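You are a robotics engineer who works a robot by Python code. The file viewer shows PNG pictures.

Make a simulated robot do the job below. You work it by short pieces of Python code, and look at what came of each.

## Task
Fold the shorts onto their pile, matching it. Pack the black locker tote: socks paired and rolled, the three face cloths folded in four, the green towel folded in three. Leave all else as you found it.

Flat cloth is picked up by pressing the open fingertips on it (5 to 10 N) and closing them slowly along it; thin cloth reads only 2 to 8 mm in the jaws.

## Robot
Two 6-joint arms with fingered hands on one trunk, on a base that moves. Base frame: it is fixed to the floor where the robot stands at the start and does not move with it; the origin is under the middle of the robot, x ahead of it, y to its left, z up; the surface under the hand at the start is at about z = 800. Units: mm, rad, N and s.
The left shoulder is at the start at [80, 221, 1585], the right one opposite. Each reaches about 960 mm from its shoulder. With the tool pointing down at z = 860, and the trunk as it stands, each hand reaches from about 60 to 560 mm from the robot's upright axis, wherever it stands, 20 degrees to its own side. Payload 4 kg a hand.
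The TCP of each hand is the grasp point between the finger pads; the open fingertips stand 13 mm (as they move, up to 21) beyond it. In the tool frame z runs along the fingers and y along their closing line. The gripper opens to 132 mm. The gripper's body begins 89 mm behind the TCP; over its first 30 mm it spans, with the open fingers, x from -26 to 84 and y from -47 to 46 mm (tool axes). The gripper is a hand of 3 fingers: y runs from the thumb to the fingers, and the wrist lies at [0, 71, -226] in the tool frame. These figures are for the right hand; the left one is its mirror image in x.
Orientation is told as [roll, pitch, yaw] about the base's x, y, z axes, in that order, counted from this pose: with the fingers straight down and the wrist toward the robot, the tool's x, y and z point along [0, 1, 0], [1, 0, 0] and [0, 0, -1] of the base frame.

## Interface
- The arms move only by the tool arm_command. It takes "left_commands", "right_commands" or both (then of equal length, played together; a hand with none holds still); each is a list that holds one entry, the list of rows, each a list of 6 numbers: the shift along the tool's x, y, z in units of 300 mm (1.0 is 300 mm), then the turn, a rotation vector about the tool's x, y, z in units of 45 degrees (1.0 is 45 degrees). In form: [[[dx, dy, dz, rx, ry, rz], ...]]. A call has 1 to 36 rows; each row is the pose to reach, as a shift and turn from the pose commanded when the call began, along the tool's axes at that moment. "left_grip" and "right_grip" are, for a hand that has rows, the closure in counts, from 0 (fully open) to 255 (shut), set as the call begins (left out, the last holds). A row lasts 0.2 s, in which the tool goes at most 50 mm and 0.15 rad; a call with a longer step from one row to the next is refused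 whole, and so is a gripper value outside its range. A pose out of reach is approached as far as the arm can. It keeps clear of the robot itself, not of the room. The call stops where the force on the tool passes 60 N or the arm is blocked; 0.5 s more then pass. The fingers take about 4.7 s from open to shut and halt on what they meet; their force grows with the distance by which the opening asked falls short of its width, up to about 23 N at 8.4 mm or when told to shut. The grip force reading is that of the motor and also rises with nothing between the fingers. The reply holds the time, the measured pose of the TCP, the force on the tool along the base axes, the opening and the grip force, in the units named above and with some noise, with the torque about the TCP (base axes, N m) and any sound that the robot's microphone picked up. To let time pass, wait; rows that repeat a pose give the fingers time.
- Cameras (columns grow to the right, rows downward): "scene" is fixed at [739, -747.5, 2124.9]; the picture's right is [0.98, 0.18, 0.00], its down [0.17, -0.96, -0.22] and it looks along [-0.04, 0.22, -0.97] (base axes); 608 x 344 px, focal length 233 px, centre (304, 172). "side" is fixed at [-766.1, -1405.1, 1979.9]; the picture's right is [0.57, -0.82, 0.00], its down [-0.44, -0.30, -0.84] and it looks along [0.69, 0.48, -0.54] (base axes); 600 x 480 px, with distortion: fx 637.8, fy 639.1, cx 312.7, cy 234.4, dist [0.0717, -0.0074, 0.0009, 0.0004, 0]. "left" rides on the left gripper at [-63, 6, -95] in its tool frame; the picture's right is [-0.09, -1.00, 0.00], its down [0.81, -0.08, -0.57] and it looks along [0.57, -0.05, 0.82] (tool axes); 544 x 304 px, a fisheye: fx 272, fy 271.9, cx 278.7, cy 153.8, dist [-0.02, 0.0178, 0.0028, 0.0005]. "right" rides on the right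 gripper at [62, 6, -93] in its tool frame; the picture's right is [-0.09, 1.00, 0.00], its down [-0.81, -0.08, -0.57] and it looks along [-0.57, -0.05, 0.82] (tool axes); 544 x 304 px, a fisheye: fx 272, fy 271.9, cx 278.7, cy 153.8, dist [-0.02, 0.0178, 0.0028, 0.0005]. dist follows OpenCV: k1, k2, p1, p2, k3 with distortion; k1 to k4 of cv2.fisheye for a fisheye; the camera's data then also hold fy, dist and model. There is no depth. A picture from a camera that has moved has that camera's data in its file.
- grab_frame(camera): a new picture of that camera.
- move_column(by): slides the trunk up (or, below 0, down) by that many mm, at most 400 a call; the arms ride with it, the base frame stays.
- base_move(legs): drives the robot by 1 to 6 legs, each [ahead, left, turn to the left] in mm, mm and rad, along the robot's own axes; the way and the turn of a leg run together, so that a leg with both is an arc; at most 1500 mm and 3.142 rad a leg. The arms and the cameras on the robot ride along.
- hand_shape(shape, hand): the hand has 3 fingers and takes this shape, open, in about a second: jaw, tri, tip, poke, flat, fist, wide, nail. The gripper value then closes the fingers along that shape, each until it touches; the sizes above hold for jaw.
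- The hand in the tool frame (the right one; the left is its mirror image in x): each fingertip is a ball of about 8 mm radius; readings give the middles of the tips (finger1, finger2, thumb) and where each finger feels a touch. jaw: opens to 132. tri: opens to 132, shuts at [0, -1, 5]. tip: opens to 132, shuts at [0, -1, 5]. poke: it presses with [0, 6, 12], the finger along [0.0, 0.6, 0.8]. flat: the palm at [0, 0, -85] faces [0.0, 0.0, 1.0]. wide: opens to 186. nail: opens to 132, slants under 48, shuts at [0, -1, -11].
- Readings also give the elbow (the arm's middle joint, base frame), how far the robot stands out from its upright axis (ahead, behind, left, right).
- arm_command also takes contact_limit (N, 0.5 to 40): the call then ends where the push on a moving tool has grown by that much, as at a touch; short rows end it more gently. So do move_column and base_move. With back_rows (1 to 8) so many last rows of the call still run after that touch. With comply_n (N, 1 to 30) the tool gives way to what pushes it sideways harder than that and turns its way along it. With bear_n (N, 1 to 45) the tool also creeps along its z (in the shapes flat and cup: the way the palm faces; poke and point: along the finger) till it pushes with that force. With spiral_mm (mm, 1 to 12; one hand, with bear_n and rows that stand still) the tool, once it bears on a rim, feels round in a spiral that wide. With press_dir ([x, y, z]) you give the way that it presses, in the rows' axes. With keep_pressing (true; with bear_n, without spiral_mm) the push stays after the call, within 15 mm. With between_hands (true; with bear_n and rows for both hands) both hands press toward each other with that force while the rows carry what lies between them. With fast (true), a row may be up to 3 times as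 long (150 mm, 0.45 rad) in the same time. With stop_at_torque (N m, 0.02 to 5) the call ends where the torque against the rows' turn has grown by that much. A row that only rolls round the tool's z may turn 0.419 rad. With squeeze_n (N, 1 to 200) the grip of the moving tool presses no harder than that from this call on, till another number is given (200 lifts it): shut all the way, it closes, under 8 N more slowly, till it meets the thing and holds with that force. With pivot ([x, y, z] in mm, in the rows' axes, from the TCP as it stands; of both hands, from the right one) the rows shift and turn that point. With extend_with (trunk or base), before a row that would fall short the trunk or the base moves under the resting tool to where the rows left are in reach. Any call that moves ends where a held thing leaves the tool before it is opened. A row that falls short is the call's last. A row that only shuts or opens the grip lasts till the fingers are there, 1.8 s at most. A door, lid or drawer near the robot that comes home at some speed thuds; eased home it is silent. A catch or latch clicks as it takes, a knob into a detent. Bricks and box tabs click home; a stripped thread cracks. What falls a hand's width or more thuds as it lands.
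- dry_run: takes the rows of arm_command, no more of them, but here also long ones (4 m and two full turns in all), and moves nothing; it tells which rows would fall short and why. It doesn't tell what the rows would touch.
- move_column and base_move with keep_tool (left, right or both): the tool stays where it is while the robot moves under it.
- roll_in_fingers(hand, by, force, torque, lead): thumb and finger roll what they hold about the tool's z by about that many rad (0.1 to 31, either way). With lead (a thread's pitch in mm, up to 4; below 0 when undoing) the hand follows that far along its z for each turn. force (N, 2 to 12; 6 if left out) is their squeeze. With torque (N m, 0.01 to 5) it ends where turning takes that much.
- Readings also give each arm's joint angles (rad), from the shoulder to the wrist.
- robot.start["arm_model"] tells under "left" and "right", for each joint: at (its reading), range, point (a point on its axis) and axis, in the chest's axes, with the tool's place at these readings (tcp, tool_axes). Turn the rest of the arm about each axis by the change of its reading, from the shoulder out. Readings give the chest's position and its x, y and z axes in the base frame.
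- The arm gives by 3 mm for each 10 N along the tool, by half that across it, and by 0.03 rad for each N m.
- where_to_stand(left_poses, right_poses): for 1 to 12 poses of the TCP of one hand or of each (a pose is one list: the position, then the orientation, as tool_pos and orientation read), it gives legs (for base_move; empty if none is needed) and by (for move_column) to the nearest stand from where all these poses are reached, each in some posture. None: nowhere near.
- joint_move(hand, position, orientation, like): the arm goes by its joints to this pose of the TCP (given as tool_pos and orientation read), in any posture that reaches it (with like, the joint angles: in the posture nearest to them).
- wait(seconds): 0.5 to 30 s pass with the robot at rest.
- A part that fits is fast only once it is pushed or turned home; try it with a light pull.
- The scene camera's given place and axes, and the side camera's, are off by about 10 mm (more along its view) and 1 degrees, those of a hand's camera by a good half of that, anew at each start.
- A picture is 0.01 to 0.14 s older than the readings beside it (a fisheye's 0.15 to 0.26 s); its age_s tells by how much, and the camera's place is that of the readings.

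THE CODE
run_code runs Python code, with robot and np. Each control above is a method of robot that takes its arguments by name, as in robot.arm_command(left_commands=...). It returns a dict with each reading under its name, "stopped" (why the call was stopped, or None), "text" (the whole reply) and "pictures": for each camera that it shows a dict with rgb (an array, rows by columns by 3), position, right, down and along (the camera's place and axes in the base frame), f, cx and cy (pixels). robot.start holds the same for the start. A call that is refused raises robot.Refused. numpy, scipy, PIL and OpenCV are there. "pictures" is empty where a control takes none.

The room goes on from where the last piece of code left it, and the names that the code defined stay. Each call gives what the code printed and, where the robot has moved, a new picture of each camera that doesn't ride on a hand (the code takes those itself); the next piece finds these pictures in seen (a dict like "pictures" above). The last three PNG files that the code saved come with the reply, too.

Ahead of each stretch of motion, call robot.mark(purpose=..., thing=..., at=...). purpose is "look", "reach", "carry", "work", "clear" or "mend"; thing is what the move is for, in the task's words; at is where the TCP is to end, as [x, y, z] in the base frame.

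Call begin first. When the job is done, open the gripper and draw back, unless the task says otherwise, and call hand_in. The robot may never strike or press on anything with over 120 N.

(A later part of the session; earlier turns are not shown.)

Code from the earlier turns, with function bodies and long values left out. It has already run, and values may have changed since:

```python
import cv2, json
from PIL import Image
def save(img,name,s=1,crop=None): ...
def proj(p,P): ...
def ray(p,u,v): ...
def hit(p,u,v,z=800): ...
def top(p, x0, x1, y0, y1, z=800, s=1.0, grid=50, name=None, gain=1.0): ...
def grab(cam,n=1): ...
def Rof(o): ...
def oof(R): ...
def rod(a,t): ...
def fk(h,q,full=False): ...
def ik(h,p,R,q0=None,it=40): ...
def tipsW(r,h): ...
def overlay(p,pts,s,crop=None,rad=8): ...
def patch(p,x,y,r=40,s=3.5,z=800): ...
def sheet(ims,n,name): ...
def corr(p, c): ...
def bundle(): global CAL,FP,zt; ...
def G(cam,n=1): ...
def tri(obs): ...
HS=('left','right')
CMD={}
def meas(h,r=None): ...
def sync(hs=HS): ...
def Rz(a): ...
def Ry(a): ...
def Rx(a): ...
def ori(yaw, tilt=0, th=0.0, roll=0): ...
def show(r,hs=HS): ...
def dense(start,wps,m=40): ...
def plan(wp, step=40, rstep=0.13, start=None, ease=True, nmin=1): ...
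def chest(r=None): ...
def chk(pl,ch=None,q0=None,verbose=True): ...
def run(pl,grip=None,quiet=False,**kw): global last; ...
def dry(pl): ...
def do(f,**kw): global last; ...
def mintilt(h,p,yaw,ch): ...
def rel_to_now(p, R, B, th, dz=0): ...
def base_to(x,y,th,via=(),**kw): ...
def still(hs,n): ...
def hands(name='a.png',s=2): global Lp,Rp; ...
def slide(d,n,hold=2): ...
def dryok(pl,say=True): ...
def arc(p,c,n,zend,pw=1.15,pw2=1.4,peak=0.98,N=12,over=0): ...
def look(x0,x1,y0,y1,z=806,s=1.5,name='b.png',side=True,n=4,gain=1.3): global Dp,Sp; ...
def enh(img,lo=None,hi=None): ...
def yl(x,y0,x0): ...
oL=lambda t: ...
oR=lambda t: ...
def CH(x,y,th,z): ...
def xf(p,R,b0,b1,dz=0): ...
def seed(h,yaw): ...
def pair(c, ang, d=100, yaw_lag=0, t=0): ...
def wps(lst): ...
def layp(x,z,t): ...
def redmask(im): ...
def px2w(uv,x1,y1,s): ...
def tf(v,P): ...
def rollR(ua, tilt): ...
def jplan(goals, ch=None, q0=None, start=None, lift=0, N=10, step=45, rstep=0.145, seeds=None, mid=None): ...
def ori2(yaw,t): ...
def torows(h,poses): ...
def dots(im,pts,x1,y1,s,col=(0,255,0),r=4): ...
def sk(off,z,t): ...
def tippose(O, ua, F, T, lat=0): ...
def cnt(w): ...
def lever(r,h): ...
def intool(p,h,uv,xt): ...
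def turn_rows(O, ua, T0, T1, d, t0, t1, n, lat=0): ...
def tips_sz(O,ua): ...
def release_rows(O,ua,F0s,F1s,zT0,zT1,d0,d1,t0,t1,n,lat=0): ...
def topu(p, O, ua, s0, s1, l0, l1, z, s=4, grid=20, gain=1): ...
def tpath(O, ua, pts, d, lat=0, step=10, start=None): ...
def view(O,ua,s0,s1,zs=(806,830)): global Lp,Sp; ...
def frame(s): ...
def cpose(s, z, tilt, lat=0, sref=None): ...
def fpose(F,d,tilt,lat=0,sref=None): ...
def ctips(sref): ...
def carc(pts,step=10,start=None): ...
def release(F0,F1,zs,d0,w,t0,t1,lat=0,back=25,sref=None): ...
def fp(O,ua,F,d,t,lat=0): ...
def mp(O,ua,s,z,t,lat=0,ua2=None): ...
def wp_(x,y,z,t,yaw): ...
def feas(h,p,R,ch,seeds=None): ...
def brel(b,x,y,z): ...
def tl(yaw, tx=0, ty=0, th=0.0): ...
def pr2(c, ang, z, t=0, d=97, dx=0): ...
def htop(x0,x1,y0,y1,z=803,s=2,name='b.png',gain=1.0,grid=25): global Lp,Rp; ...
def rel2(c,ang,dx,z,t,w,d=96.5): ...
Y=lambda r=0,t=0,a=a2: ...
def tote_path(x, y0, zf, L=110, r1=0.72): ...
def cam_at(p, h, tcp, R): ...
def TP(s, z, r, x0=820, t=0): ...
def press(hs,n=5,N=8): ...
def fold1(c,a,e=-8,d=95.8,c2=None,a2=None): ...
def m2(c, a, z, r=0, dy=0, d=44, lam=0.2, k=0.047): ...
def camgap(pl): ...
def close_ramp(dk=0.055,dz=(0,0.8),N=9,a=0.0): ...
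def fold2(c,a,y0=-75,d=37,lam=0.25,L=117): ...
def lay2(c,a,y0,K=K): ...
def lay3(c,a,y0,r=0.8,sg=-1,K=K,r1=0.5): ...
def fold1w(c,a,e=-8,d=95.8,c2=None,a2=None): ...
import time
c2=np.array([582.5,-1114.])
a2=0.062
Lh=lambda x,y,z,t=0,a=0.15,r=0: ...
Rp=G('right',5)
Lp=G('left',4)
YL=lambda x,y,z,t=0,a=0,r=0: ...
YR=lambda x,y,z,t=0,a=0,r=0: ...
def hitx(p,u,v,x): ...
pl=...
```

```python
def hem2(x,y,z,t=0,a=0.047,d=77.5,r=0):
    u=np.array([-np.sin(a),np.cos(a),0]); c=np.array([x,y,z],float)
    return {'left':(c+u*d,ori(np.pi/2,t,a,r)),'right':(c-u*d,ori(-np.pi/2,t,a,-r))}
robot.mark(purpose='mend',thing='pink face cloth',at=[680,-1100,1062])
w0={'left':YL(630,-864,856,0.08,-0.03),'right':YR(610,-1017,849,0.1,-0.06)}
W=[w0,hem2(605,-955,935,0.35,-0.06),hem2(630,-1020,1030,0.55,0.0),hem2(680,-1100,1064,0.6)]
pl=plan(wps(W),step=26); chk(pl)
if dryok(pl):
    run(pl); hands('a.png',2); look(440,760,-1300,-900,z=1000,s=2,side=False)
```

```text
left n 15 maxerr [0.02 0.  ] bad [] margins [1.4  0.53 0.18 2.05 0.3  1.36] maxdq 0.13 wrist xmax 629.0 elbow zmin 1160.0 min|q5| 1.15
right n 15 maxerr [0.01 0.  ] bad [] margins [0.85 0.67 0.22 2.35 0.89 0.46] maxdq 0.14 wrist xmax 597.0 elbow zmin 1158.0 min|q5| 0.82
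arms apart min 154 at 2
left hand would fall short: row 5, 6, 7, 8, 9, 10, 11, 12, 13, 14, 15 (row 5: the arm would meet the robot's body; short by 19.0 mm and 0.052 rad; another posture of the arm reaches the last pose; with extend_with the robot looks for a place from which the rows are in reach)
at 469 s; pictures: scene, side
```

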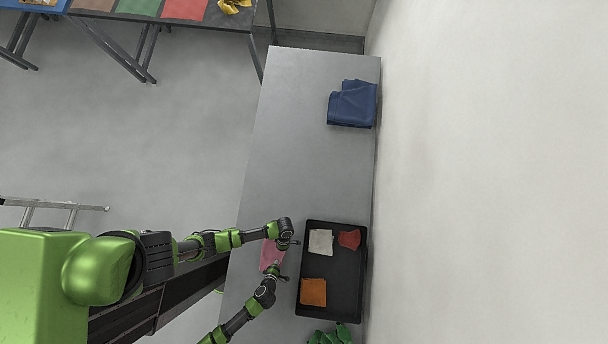

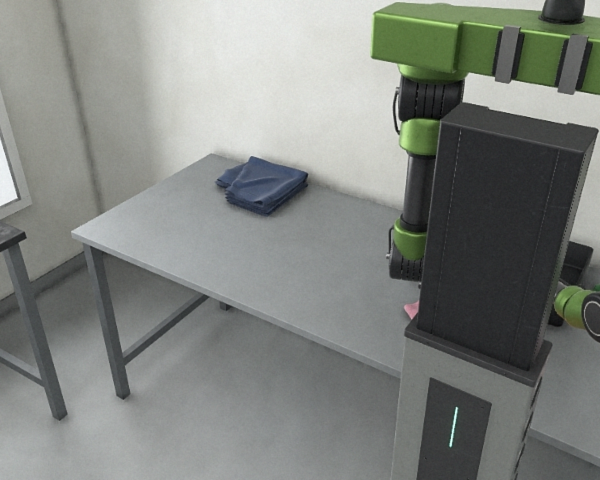

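```python
w0={'left':YL(634,-868,852,0.03,-0.03),'right':YR(616,-1021,846,0.05,-0.06)}
for tt in (0.25,0.35,0.45):
    W=[w0,hem2(635,-985,920,0.1,-0.05),hem2(660,-1060,1010,tt*0.7,0.01),hem2(700,-1115,1064,tt)]
    pl=plan(wps(W),step=26); print(tt); chk(pl); print(dryok(pl))
    for xe in (545,560):
        D=[hem2(680,-1115,1050,tt),hem2(620,-1115,1010,tt),hem2(xe,-1118,945,tt*0.8),hem2(xe+30,-1117,900,tt*.5),hem2(660,-1113,826,0)]
        pl2=plan(wps(W+D),step=40); print(' drape',xe,dryok(pl2))
```

```text
0.25
left n 14 maxerr [0. 0.] bad [] margins [1.53 0.83 0.32 2.15 0.28 1.09] maxdq 0.09 wrist xmax 637.0 elbow zmin 1160.0 min|q5| 1.59
right n 14 maxerr [0. 0.] bad [] margins [1.06 0.89 0.31 2.24 0.4  0.73] maxdq 0.11 wrist xmax 651.0 elbow zmin 1158.0 min|q5| 0.84
arms apart min 154 at 1
True
 drape 545 True
 drape 560 True
0.35
left n 14 maxerr [0. 0.] bad [] margins [1.53 0.8  0.29 2.15 0.28 1.15] maxdq 0.09 wrist xmax 635.0 elbow zmin 1160.0 min|q5| 1.48
right n 14 maxerr [0. 0.] bad [] margins [1.06 0.85 0.28 2.27 0.51 0.73] maxdq 0.11 wrist xmax 630.0 elbow zmin 1158.0 min|q5| 0.84
arms apart min 154 at 1
True
 drape 545 True
 drape 560 True
0.45
left n 14 maxerr [0.01 0.  ] bad [] margins [1.53 0.75 0.26 2.14 0.28 1.21] maxdq 0.09 wrist xmax 635.0 elbow zmin 1160.0 min|q5| 1.36
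right n 14 maxerr [0. 0.] bad [] margins [1.06 0.8  0.26 2.3  0.63 0.73] maxdq 0.11 wrist xmax 609.0 elbow zmin 1158.0 min|q5| 0.84
arms apart min 154 at 1
True
 drape 545 True
 drape 560 True
at 469 s; pictures: scene, side
```

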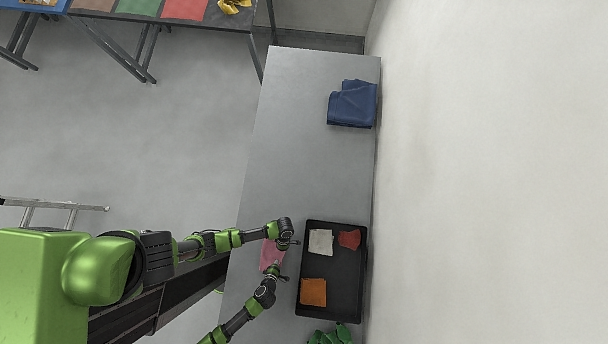

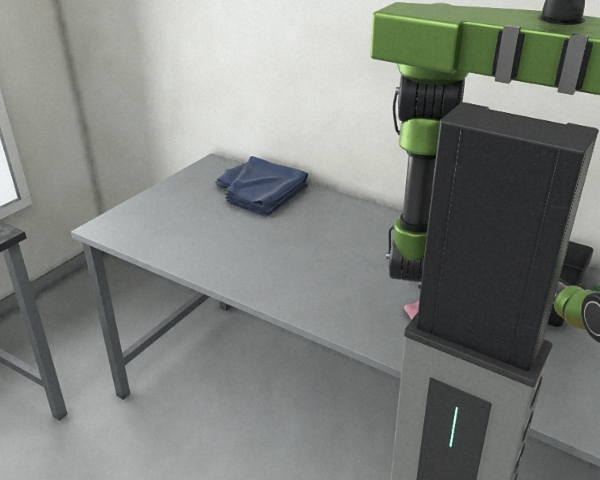

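```python
W=[w0,hem2(635,-985,920,0.1,-0.05),hem2(665,-1060,1010,0.32,0.01),hem2(715,-1112,1064,0.45)]
pl=plan(wps(W),step=26); chk(pl)
if dryok(pl):
    run(pl); hands('a.png',2); look(500,820,-1300,-900,z=900,s=2,side=False)
```

```text
left n 14 maxerr [0. 0.] bad [] margins [1.53 0.76 0.29 2.14 0.28 1.23] maxdq 0.09 wrist xmax 635.0 elbow zmin 1160.0 min|q5| 1.38
right n 14 maxerr [0. 0.] bad [] margins [1.06 0.82 0.29 2.29 0.62 0.73] maxdq 0.11 wrist xmax 624.0 elbow zmin 1158.0 min|q5| 0.85
arms apart min 154 at 1
t 472.0 stopped None base [298.3, -1129.7, 0.048] chest z 1534.8
  left [710.1, -1034.4, 1062.9] [-0.45, 0.0, 1.618] F [-1.5, -0.5, -2.0] w 0.0 gf 23.3 tips [[-11.2, 2.9, 5.7], [11.8, 4.1, 4.6], [0.1, -10.3, 3.7]]
  right [718.1, -1190.0, 1063.1] [0.449, -0.005, -1.527] F [0.1, 0.2, -1.0] w 4.2 gf 23.6 tips [[12.4, 1.0, 4.9], [-12.3, 2.1, 2.6], [0.1, -12.9, 2.5]]
   left joints allow a turn about the tool's z of [0.873, -0.873]
   right joints allow a turn about the tool's z of [0.873, -0.873]
at 473 s; pictures: scene, side, a.png, b.png
```

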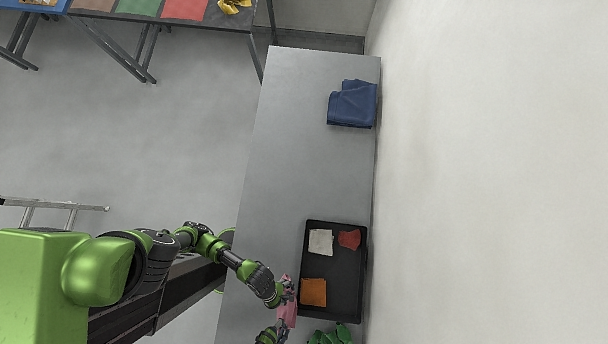

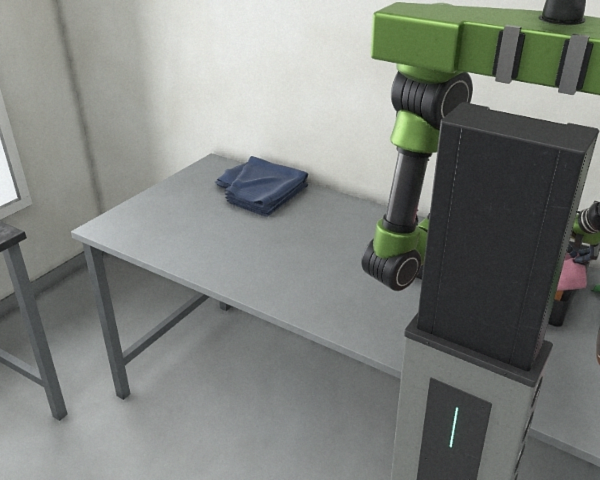

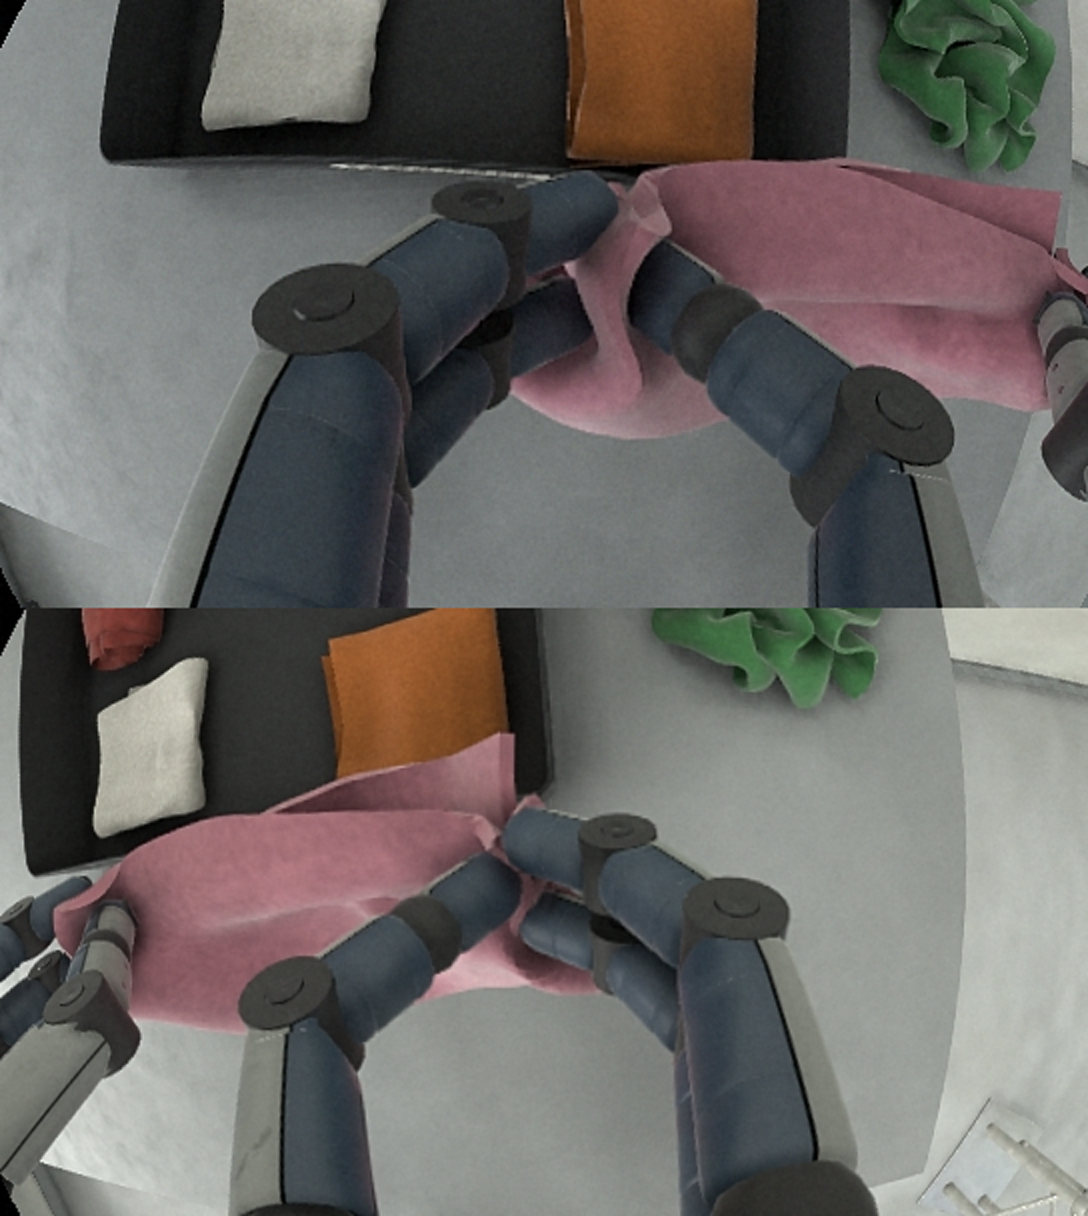

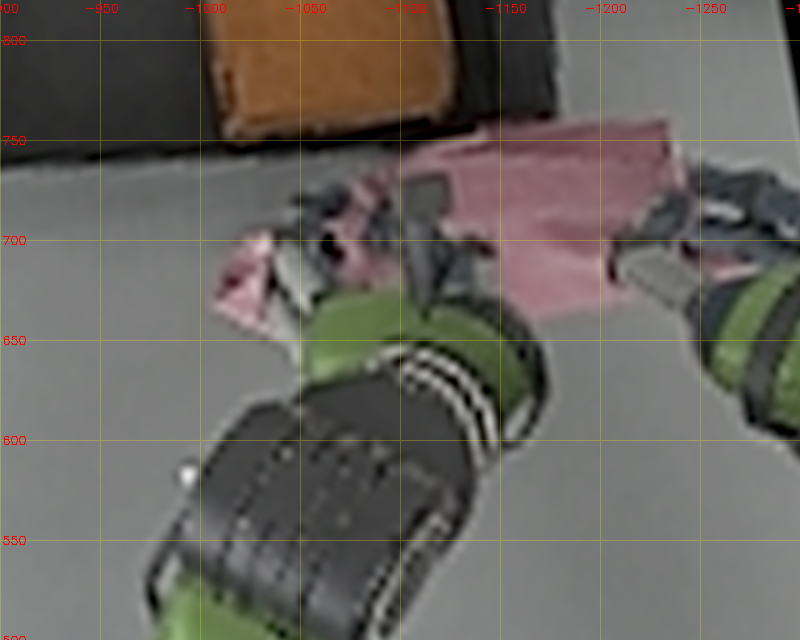

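```python
robot.mark(purpose='mend',thing='pink face cloth',at=[630,-1120,1090])
p1=plan(wps([hem2(640,-1150,1085,0.4)]),step=22,nmin=5)
Lf=p1['left'][-1]
p2=plan({'left':[Lf,Lf],'right':[p1['right'][-1],YR(655,-1330,1060,0.3,0.047)]},step=22,start={h:p1[h][-1] for h in HS})
pl={h:p1[h]+[p1[h][-1]]*2+p2[h] for h in HS}; chk(pl)
if dryok(pl):
    run(pl,grip={'right':cnt(45)}); robot.wait(seconds=0.5); hands('a.png',2); look(460,800,-1380,-920,z=900,s=2,side=False); Dp=G('side',4); save(Dp['rgb'][190:400,480:600],'c.png',4)
```

```text
left n 13 maxerr [0. 0.] bad [] margins [1.32 0.75 0.13 2.32 0.63 0.98] maxdq 0.07 wrist xmax 602.0 elbow zmin 1166.0 min|q5| 1.35
right n 13 maxerr [0.01 0.  ] bad [] margins [1.55 0.66 0.08 2.07 0.16 1.25] maxdq 0.11 wrist xmax 616.0 elbow zmin 1167.0 min|q5| 1.4
arms apart min 155 at 0
right hand would fall short: row 13 (row 13: the arm would meet the robot's body; short by 8.0 mm and 0.0 rad; the last pose is in reach with the trunk moved by -50.0 mm; with extend_with the robot looks for a place from which the rows are in reach)
at 473 s; pictures: scene, side
```

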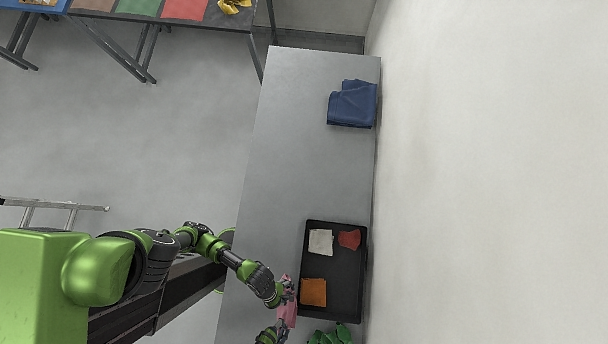

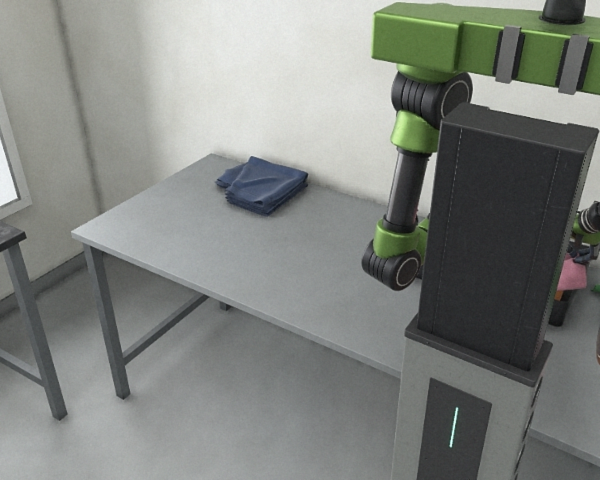

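```python
p1=plan(wps([hem2(650,-1125,1078,0.4)]),step=20,nmin=5)
Lf=p1['left'][-1]
p2=plan({'left':[Lf],'right':[YR(680,-1280,1045,0.3,0.047)]},step=22,start={h:p1[h][-1] for h in HS})
pl={h:p1[h]+[p1[h][-1]]*2+p2[h] for h in HS}; chk(pl)
if dryok(pl):
    run(pl,grip={'right':cnt(50)}); time.sleep(1.0); hands('a.png',2); look(460,800,-1380,-920,z=900,s=2,side=False); Dp=G('side',4); save(Dp['rgb'][190:400,480:600],'c.png',4)
```

```text
left n 13 maxerr [0. 0.] bad [] margins [1.45 0.74 0.15 2.31 0.62 1.09] maxdq 0.04 wrist xmax 603.0 elbow zmin 1166.0 min|q5| 1.38
right n 13 maxerr [0. 0.] bad [] margins [1.57 0.7  0.13 2.14 0.33 1.19] maxdq 0.08 wrist xmax 617.0 elbow zmin 1167.0 min|q5| 1.4
arms apart min 155 at 0
t 475.7 stopped None base [298.3, -1129.7, 0.048] chest z 1534.8
  left [645.3, -1046.6, 1077.3] [-0.4, 0.004, 1.618] F [-0.4, -0.4, -2.0] w 0.0 gf 22.8 tips [[-11.2, 2.9, 5.7], [11.8, 4.1, 4.6], [0.1, -10.3, 3.7]]
  right [679.1, -1280.1, 1044.4] [0.302, 0.0, -1.525] F [0.8, -0.6, -1.1] w 50.2 gf 0.1 tips [[11.8, 32.8, 5.4], [-11.8, 33.5, 4.6], [0.5, -33.9, 4.7]]
   left joints allow a turn about the tool's z of [0.698, -0.698]
   right joints allow a turn about the tool's z of [1.222, -0.524]
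at 478 s; pictures: scene, side, a.png, b.png, c.png
```

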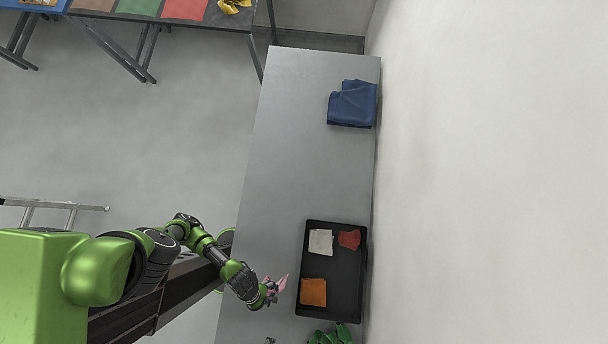

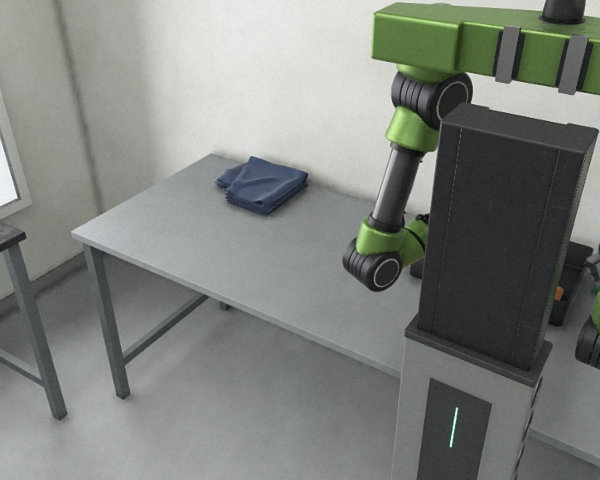

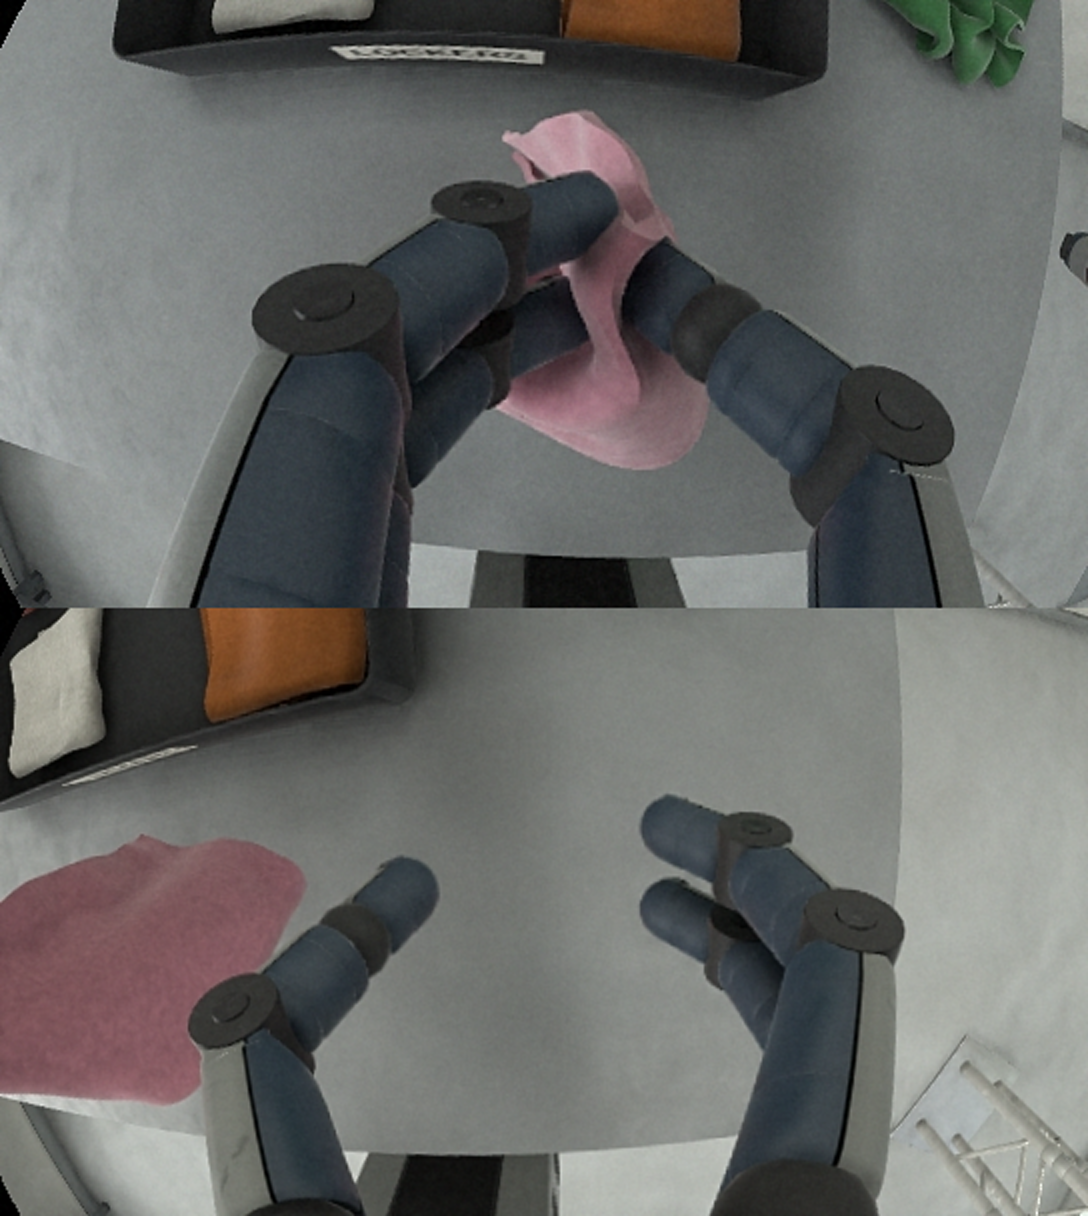

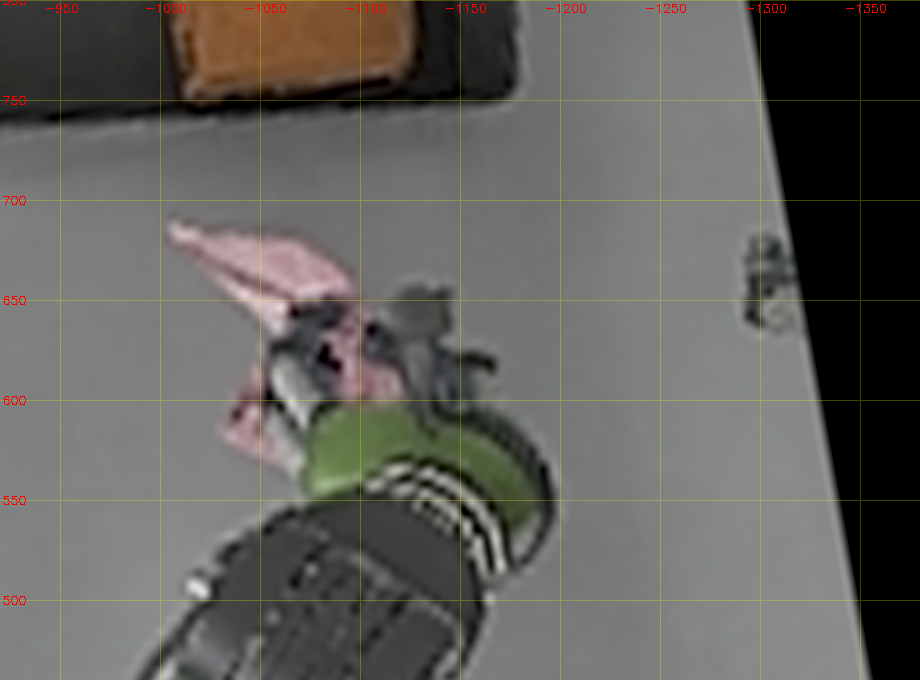

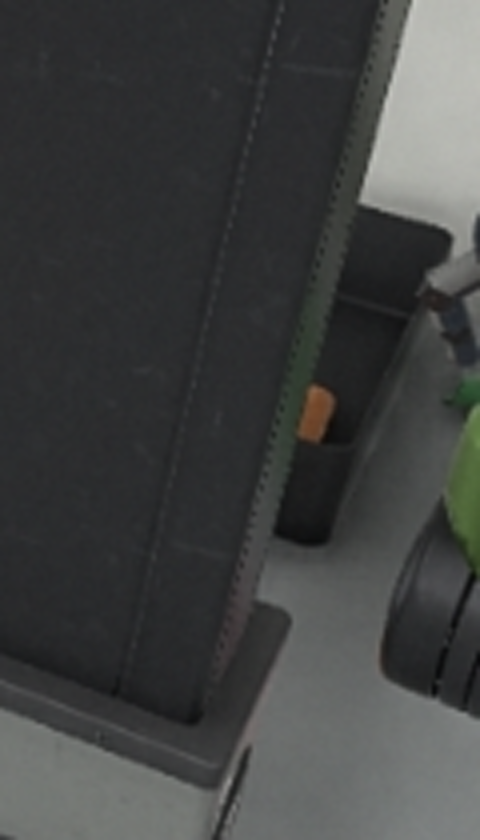

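```python
Lp=G('left',3);Rp=G('right',3);Sp=G('scene',4)
uvS=proj(Sp,np.array([688,-1003,900.]))
print('TR',tri([(Lp,(255,68)),(Sp,tuple(uvS)),(Rp,(71,113))]).round())
print('low',hit(Rp,151,134,803).round(),hit(Rp,120,115,803).round())
Lq=lambda x,y,z,yaw,t,r=0:(np.array([x,y,z],float),ori(yaw,t,0,r))
for xe,ye in ((505,-1245),(520,-1255)):
    L=[Lq(672,-1012,1092,1.4,0.35),Lq(650,-1055,1070,1.25,0.33,0.05),Lq(590,-1145,985,1.15,0.27,0.1),Lq(540,-1210,900,1.1,0.2,0.12),Lq(xe,ye,850,1.1,0.15,0.12)]
    Rr=[YR(682,-1300,1035,0.3,0.047),(np.array([684,-1345,1000.]),ori(-1.3,0.33,0.047)),(np.array([680,-1400,950.]),ori(-1.0,0.36,0.047)),(np.array([675,-1435,915.]),ori(-0.7,0.36,0.047)),(np.array([670,-1450,895.]),ori(-0.5,0.36,0.047))]
    pl=plan({'left':L,'right':Rr},step=24); chk(pl); print(dryok(pl))
```

```text
TR [  687. -1010.   890.]
low [  633. -1085.   803.] [  666. -1031.   803.]
left n 20 maxerr [0.01 0.  ] bad [] margins [0.69 0.76 0.15 2.21 0.24 0.93] maxdq 0.16 wrist xmax 607.0 elbow zmin 1158.0 min|q5| 1.11
right n 20 maxerr [2.06 0.01] bad [14] margins [1.34 0.79 0.26 2.12 0.   1.44] maxdq 0.17 wrist xmax 650.0 elbow zmin 1160.0 min|q5| 1.68
arms apart min 190 at 19
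True
left n 20 maxerr [0.01 0.  ] bad [] margins [0.71 0.76 0.15 2.21 0.24 0.95] maxdq 0.16 wrist xmax 607.0 elbow zmin 1158.0 min|q5| 1.12
right n 20 maxerr [2.06 0.01] bad [14] margins [1.34 0.79 0.26 2.12 0.   1.44] maxdq 0.17 wrist xmax 650.0 elbow zmin 1160.0 min|q5| 1.68
arms apart min 187 at 19
True
at 479 s; pictures: scene, side
```

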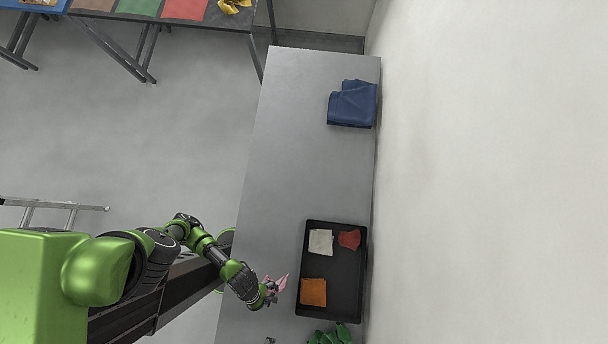

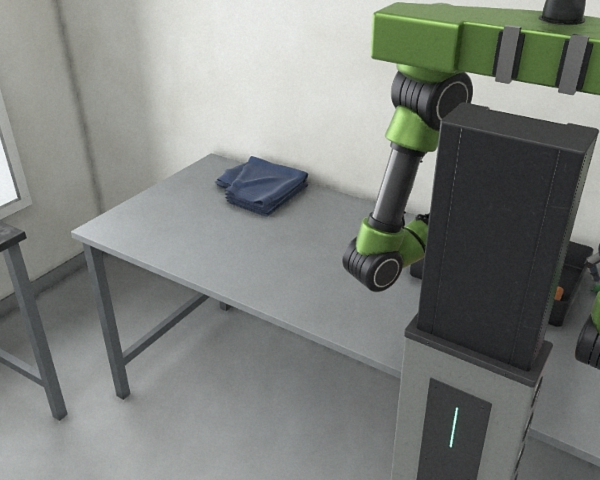

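```python
robot.mark(purpose='mend',thing='pink face cloth',at=[508,-1250,845])
L1=[Lq(670,-1000,1108,1.4,0.36),Lq(682,-972,1112,1.3,0.36)]
L2=[Lq(660,-1012,1092,1.2,0.34,0.03),Lq(610,-1092,1040,1.12,0.3,0.08),Lq(560,-1172,960,1.1,0.24,0.12)]
R1=[YR(683,-1295,1030,0.3,0.047),YR(686,-1305,1015,0.3,0.047)]
R2=[(np.array([690,-1325,995.]),ori(-1.45,0.32,0.047)),(np.array([695,-1365,950.]),ori(-1.2,0.35,0.047)),(np.array([695,-1400,915.]),ori(-0.95,0.36,0.047))]
p1=plan({'left':L1,'right':R1},step=24); p2=plan({'left':L2,'right':R2},step=22,start={h:p1[h][-1] for h in HS})
pl={h:p1[h]+p2[h] for h in HS}; chk(pl)
ext={'left':pl['left']+[Lq(525,-1225,890,1.1,0.18,0.12),Lq(508,-1250,845,1.1,0.15,0.12)],'right':pl['right']+[R2[-1]]*2}
if dryok(ext):
    run(pl); hands('a.png',2); look(400,780,-1330,-900,z=806,s=2,side=False)
```

```text
left n 19 maxerr [0.02 0.  ] bad [] margins [0.9  0.76 0.13 2.13 0.06 1.04] maxdq 0.17 wrist xmax 620.0 elbow zmin 1160.0 min|q5| 1.44
right n 19 maxerr [0. 0.] bad [] margins [1.43 0.79 0.27 2.12 0.09 1.45] maxdq 0.09 wrist xmax 657.0 elbow zmin 1161.0 min|q5| 1.68
arms apart min 225 at 18
t 483.0 stopped None base [298.3, -1129.7, 0.048] chest z 1534.8
  left [559.2, -1171.8, 959.2] [-0.161, -0.218, 1.107] F [-0.3, 0.0, -1.2] w 0.0 gf 23.5 tips [[-11.2, 2.9, 5.7], [11.8, 4.1, 4.6], [0.4, -10.3, 4.1]]
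  right [694.0, -1401.1, 914.8] [0.293, -0.203, -0.937] F [0.7, 0.2, -0.2] w 50.2 gf 0.0 tips [[11.8, 32.8, 5.4], [-11.8, 33.5, 4.6], [0.5, -33.9, 4.7]]
   left joints allow a turn about the tool's z of [0.873, -0.873]
   right joints allow a turn about the tool's z of [1.222, -3.491]
at 483 s; pictures: scene, side, a.png, b.png
```

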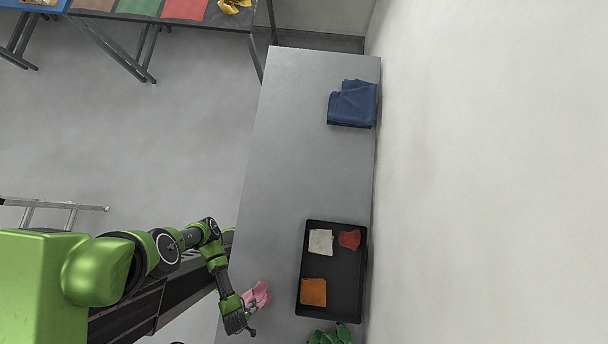

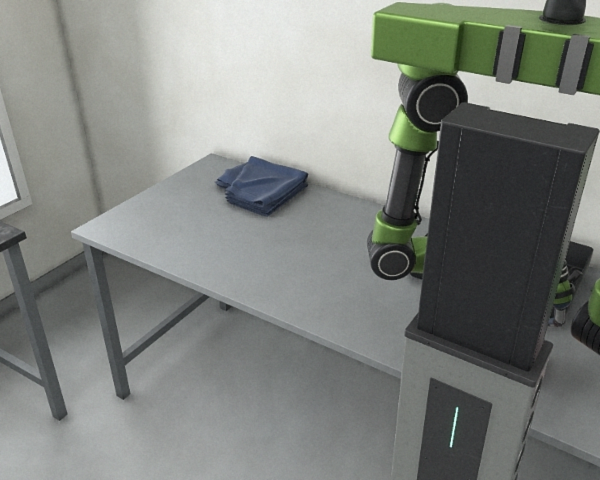

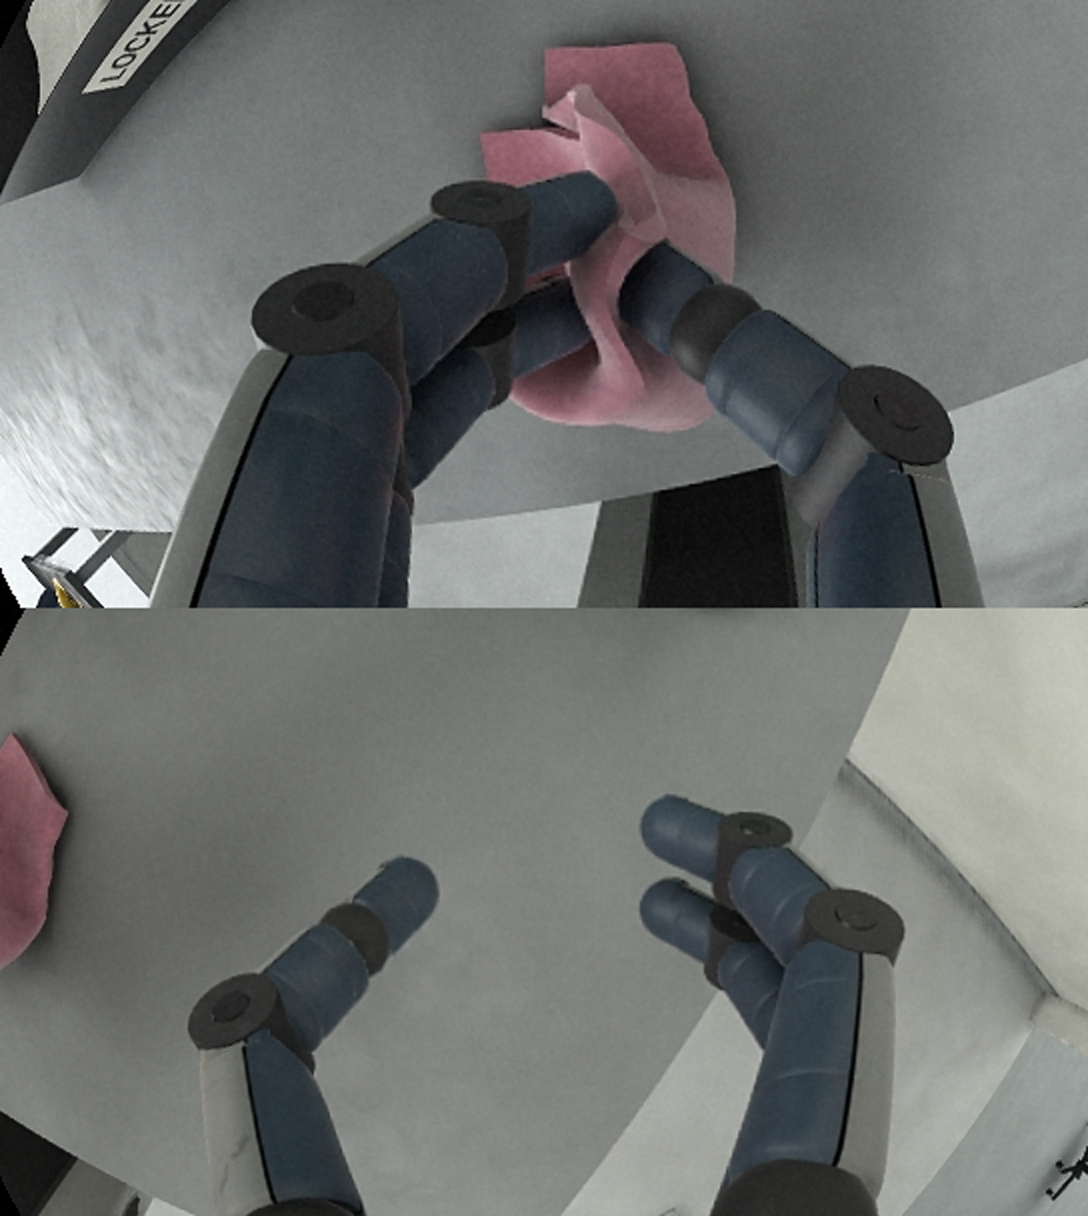

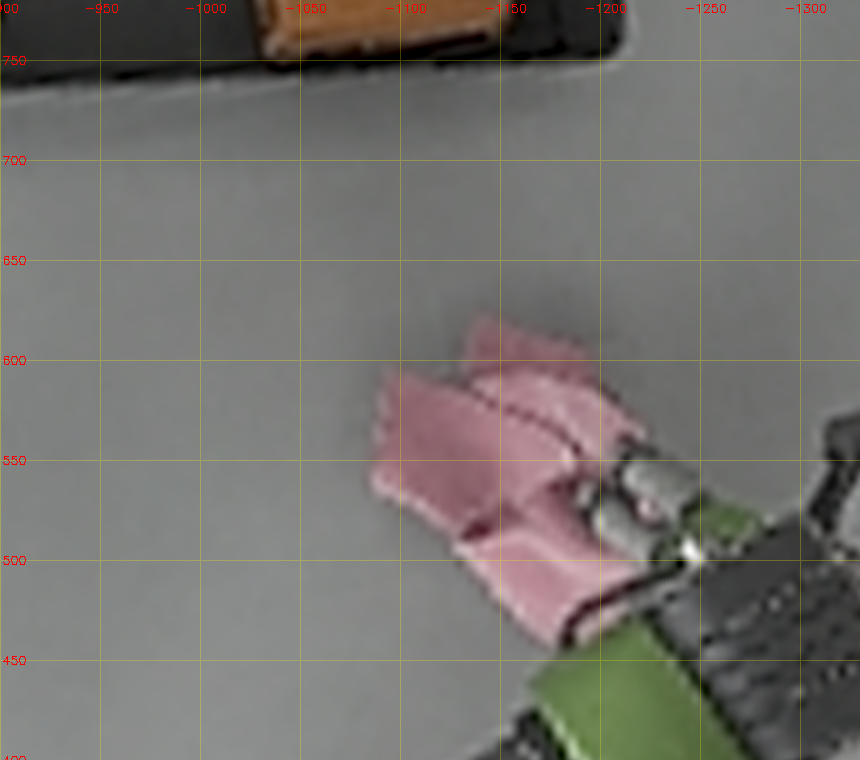

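```python
Lp=G('left',6);Sp=G('scene',8)
a=Lp['rgb'][0:230,210:400].astype(float)/255
a=cv2.resize((255*np.clip(a*1.15,0,1)**0.9).astype(np.uint8),None,fx=4,fy=4,interpolation=cv2.INTER_CUBIC)
b=cv2.resize(Sp['rgb'][272:318,232:278],(920,920),interpolation=cv2.INTER_CUBIC)
Image.fromarray(np.hstack([a,b])).save('a.png')
for uv in ((273,24),(338,21),(241,66),(272,56),(288,43)): print(uv,hit(Lp,*uv,804).round(),hit(Lp,*uv,830).round())
```

```text
(273, 24) [  621. -1149.   804.] [  618. -1154.   830.]
(338, 21) [  604. -1205.   804.] [  602. -1204.   830.]
(241, 66) [  595. -1104.   804.] [  595. -1114.   830.]
(272, 56) [  593. -1137.   804.] [  593. -1143.   830.]
(288, 43) [  599. -1155.   804.] [  598. -1160.   830.]
at 483 s; pictures: a.png
```

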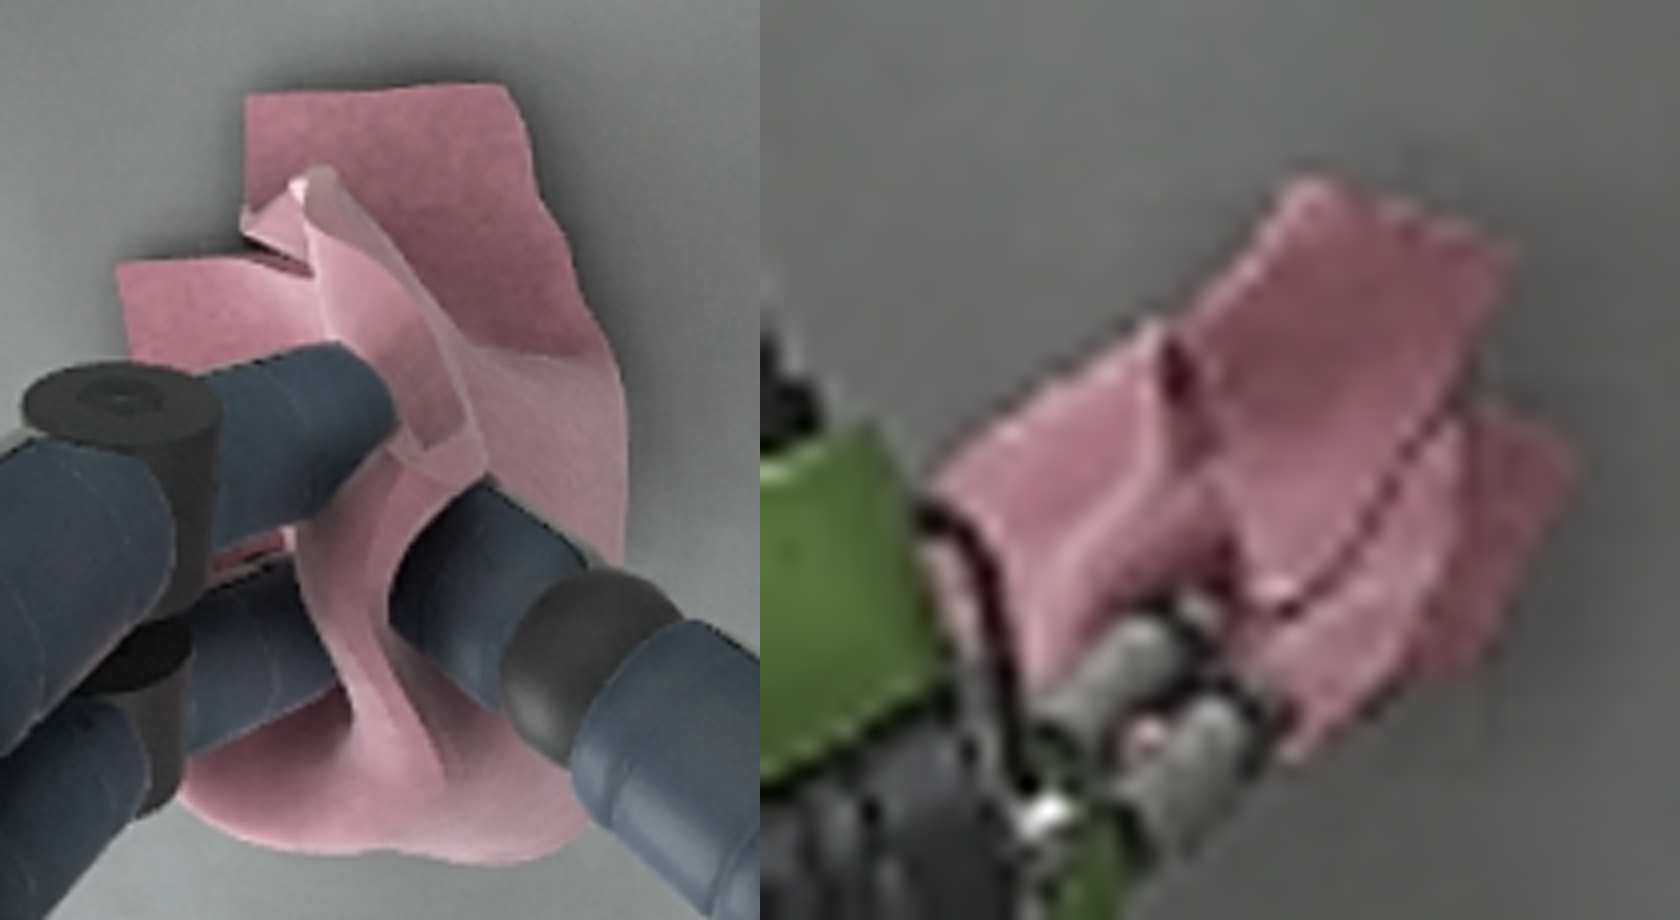

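```python
def hull(h,p,R):
    sx=1 if h=='right' else -1
    pts=[]
    for z,(x0,x1),(y0,y1) in ((8,(-20,20),(-35,35)),(-45,(-25,25),(-58,58)),(-89,(-28,35),(-50,50)),(-140,(-38,38),(-40,50)),(-185,(-45,45),(-15,95)),(-226,(-55,55),(15,125)),(-275,(-55,55),(15,125))):
        pts.append([[sx*x,y,z] for x in np.linspace(x0,x1,4) for y in np.linspace(y0,y1,4)])
    pts=np.array(pts,float); P=np.concatenate([np.linspace(pts[i],pts[i+1],4).reshape(-1,3) for i in range(len(pts)-1)])
    C=np.array([[sx*x,y,z] for x in (40,62,84) for y in (-12,6,24) for z in (-80,-100,-119)],float)
    return np.vstack([P,C])@R.T+p
from scipy.spatial import cKDTree
def gap(pl): return np.round([cKDTree(hull('left',*a)).query(hull('right',*b))[0].min() for a,b in zip(pl['left'],pl['right'])])
print('fold2 pose gap',gap(wps([m2(c2,a2,820,d=39,lam=.235,k=.054)])))
aR=-0.25
RG=lambda x,y,z,lam=0.25:(np.array([x,y,z],float),ori(-np.pi/2,-lam,aR,-0.054))
for tl,yl in ((0.24,1.1),(0.4,1.25),(0.5,1.3)):
    L=Lq(553,-1166,945,yl,tl,0.05)
    W={'left':[L,L,L],'right':[(np.array([675,-1290,890.]),ori(-1.45,0.0,0)),RG(634,-1190,856,0.3),RG(604,-1176,817)]}
    pl=plan(W,step=30); chk(pl); print(gap(pl)); print(dryok(pl))
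```

```text
fold2 pose gap [10.]
left n 12 maxerr [0.01 0.  ] bad [] margins [0.9  0.85 0.56 2.42 0.58 1.05] maxdq 0.02 wrist xmax 537.0 elbow zmin 1162.0 min|q5| 1.34
right n 12 maxerr [0.01 0.  ] bad [] margins [1.47 0.93 0.72 2.16 0.11 0.92] maxdq 0.2 wrist xmax 686.0 elbow zmin 1159.0 min|q5| 1.18
arms apart min 115 at 11
[116. 106.  91.  74.  55.  41.  33.  27.  29.  23.   7.   7.]
True
left n 12 maxerr [0. 0.] bad [] margins [0.8  0.77 0.53 2.49 0.6  0.92] maxdq 0.07 wrist xmax 532.0 elbow zmin 1163.0 min|q5| 1.08
right n 12 maxerr [0.01 0.  ] bad [] margins [1.47 0.93 0.72 2.16 0.11 0.92] maxdq 0.2 wrist xmax 686.0 elbow zmin 1159.0 min|q5| 1.18
arms apart min 122 at 11
[117. 110.  98.  83.  69.  57.  49.  45.  44.  41.  18.   6.]
True
left n 12 maxerr [0.01 0.  ] bad [] margins [0.71 0.74 0.53 2.5  0.62 0.8 ] maxdq 0.1 wrist xmax 530.0 elbow zmin 1163.0 min|q5| 0.96
right n 12 maxerr [0.01 0.  ] bad [] margins [1.47 0.93 0.72 2.16 0.11 0.92] maxdq 0.2 wrist xmax 686.0 elbow zmin 1159.0 min|q5| 1.18
arms apart min 127 at 11
[118. 112. 102.  88.  76.  67.  59.  56.  56.  52.  27.  17.]
True
at 483 s; pictures: scene, side
```

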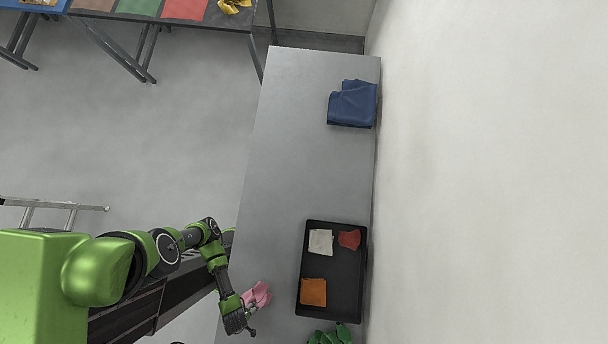

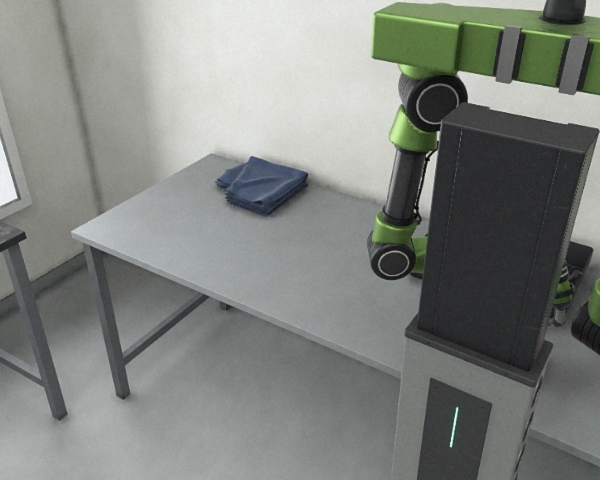

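```python
robot.mark(purpose='mend',thing='pink face cloth',at=[604,-1176,817])
L=Lq(540,-1163,932,1.3,0.48,0.05); La=Lq(549,-1167,945,1.2,0.36,0.08)
W={'left':[La,L],'right':[(np.array([675,-1290,890.]),ori(-1.45,0.0,0)),RG(630,-1188,856,0.28)]}
pl=plan(W,step=30); chk(pl); print(gap(pl))
if dryok(pl):
    run(pl,grip={'right':cnt(28)}); hands('a.png',2); htop(500,680,-1270,-1060,z=804,s=3.2)
```

```text
left n 10 maxerr [0. 0.] bad [] margins [0.68 0.72 0.54 2.49 0.59 0.76] maxdq 0.07 wrist xmax 533.0 elbow zmin 1162.0 min|q5| 0.92
right n 10 maxerr [0.01 0.  ] bad [] margins [1.47 0.93 0.72 2.16 0.11 0.92] maxdq 0.2 wrist xmax 685.0 elbow zmin 1159.0 min|q5| 1.34
arms apart min 164 at 9
[116. 107.  94.  77.  63.  55.  56.  58.  60.  59.]
t 486.0 stopped None base [298.3, -1129.7, 0.048] chest z 1534.8
  left [538.7, -1162.3, 931.5] [-0.45, -0.168, 1.321] F [-0.4, -0.8, -1.8] w 0.0 gf 22.9 tips [[-11.2, 2.9, 5.7], [11.8, 4.1, 4.6], [0.4, -10.3, 4.1]]
  right [628.9, -1188.4, 855.6] [-0.281, -0.059, -1.82] F [1.1, 0.1, 0.2] w 29.0 gf 0.1 tips [[11.6, 22.6, 5.1], [-11.8, 22.3, 4.7], [0.0, -22.8, 4.5]]
   left joints allow a turn about the tool's z of [1.571, -0.349]
   right joints allow a turn about the tool's z of [0.698, -1.047]
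at 486 s; pictures: scene, side, a.png, b.png
```

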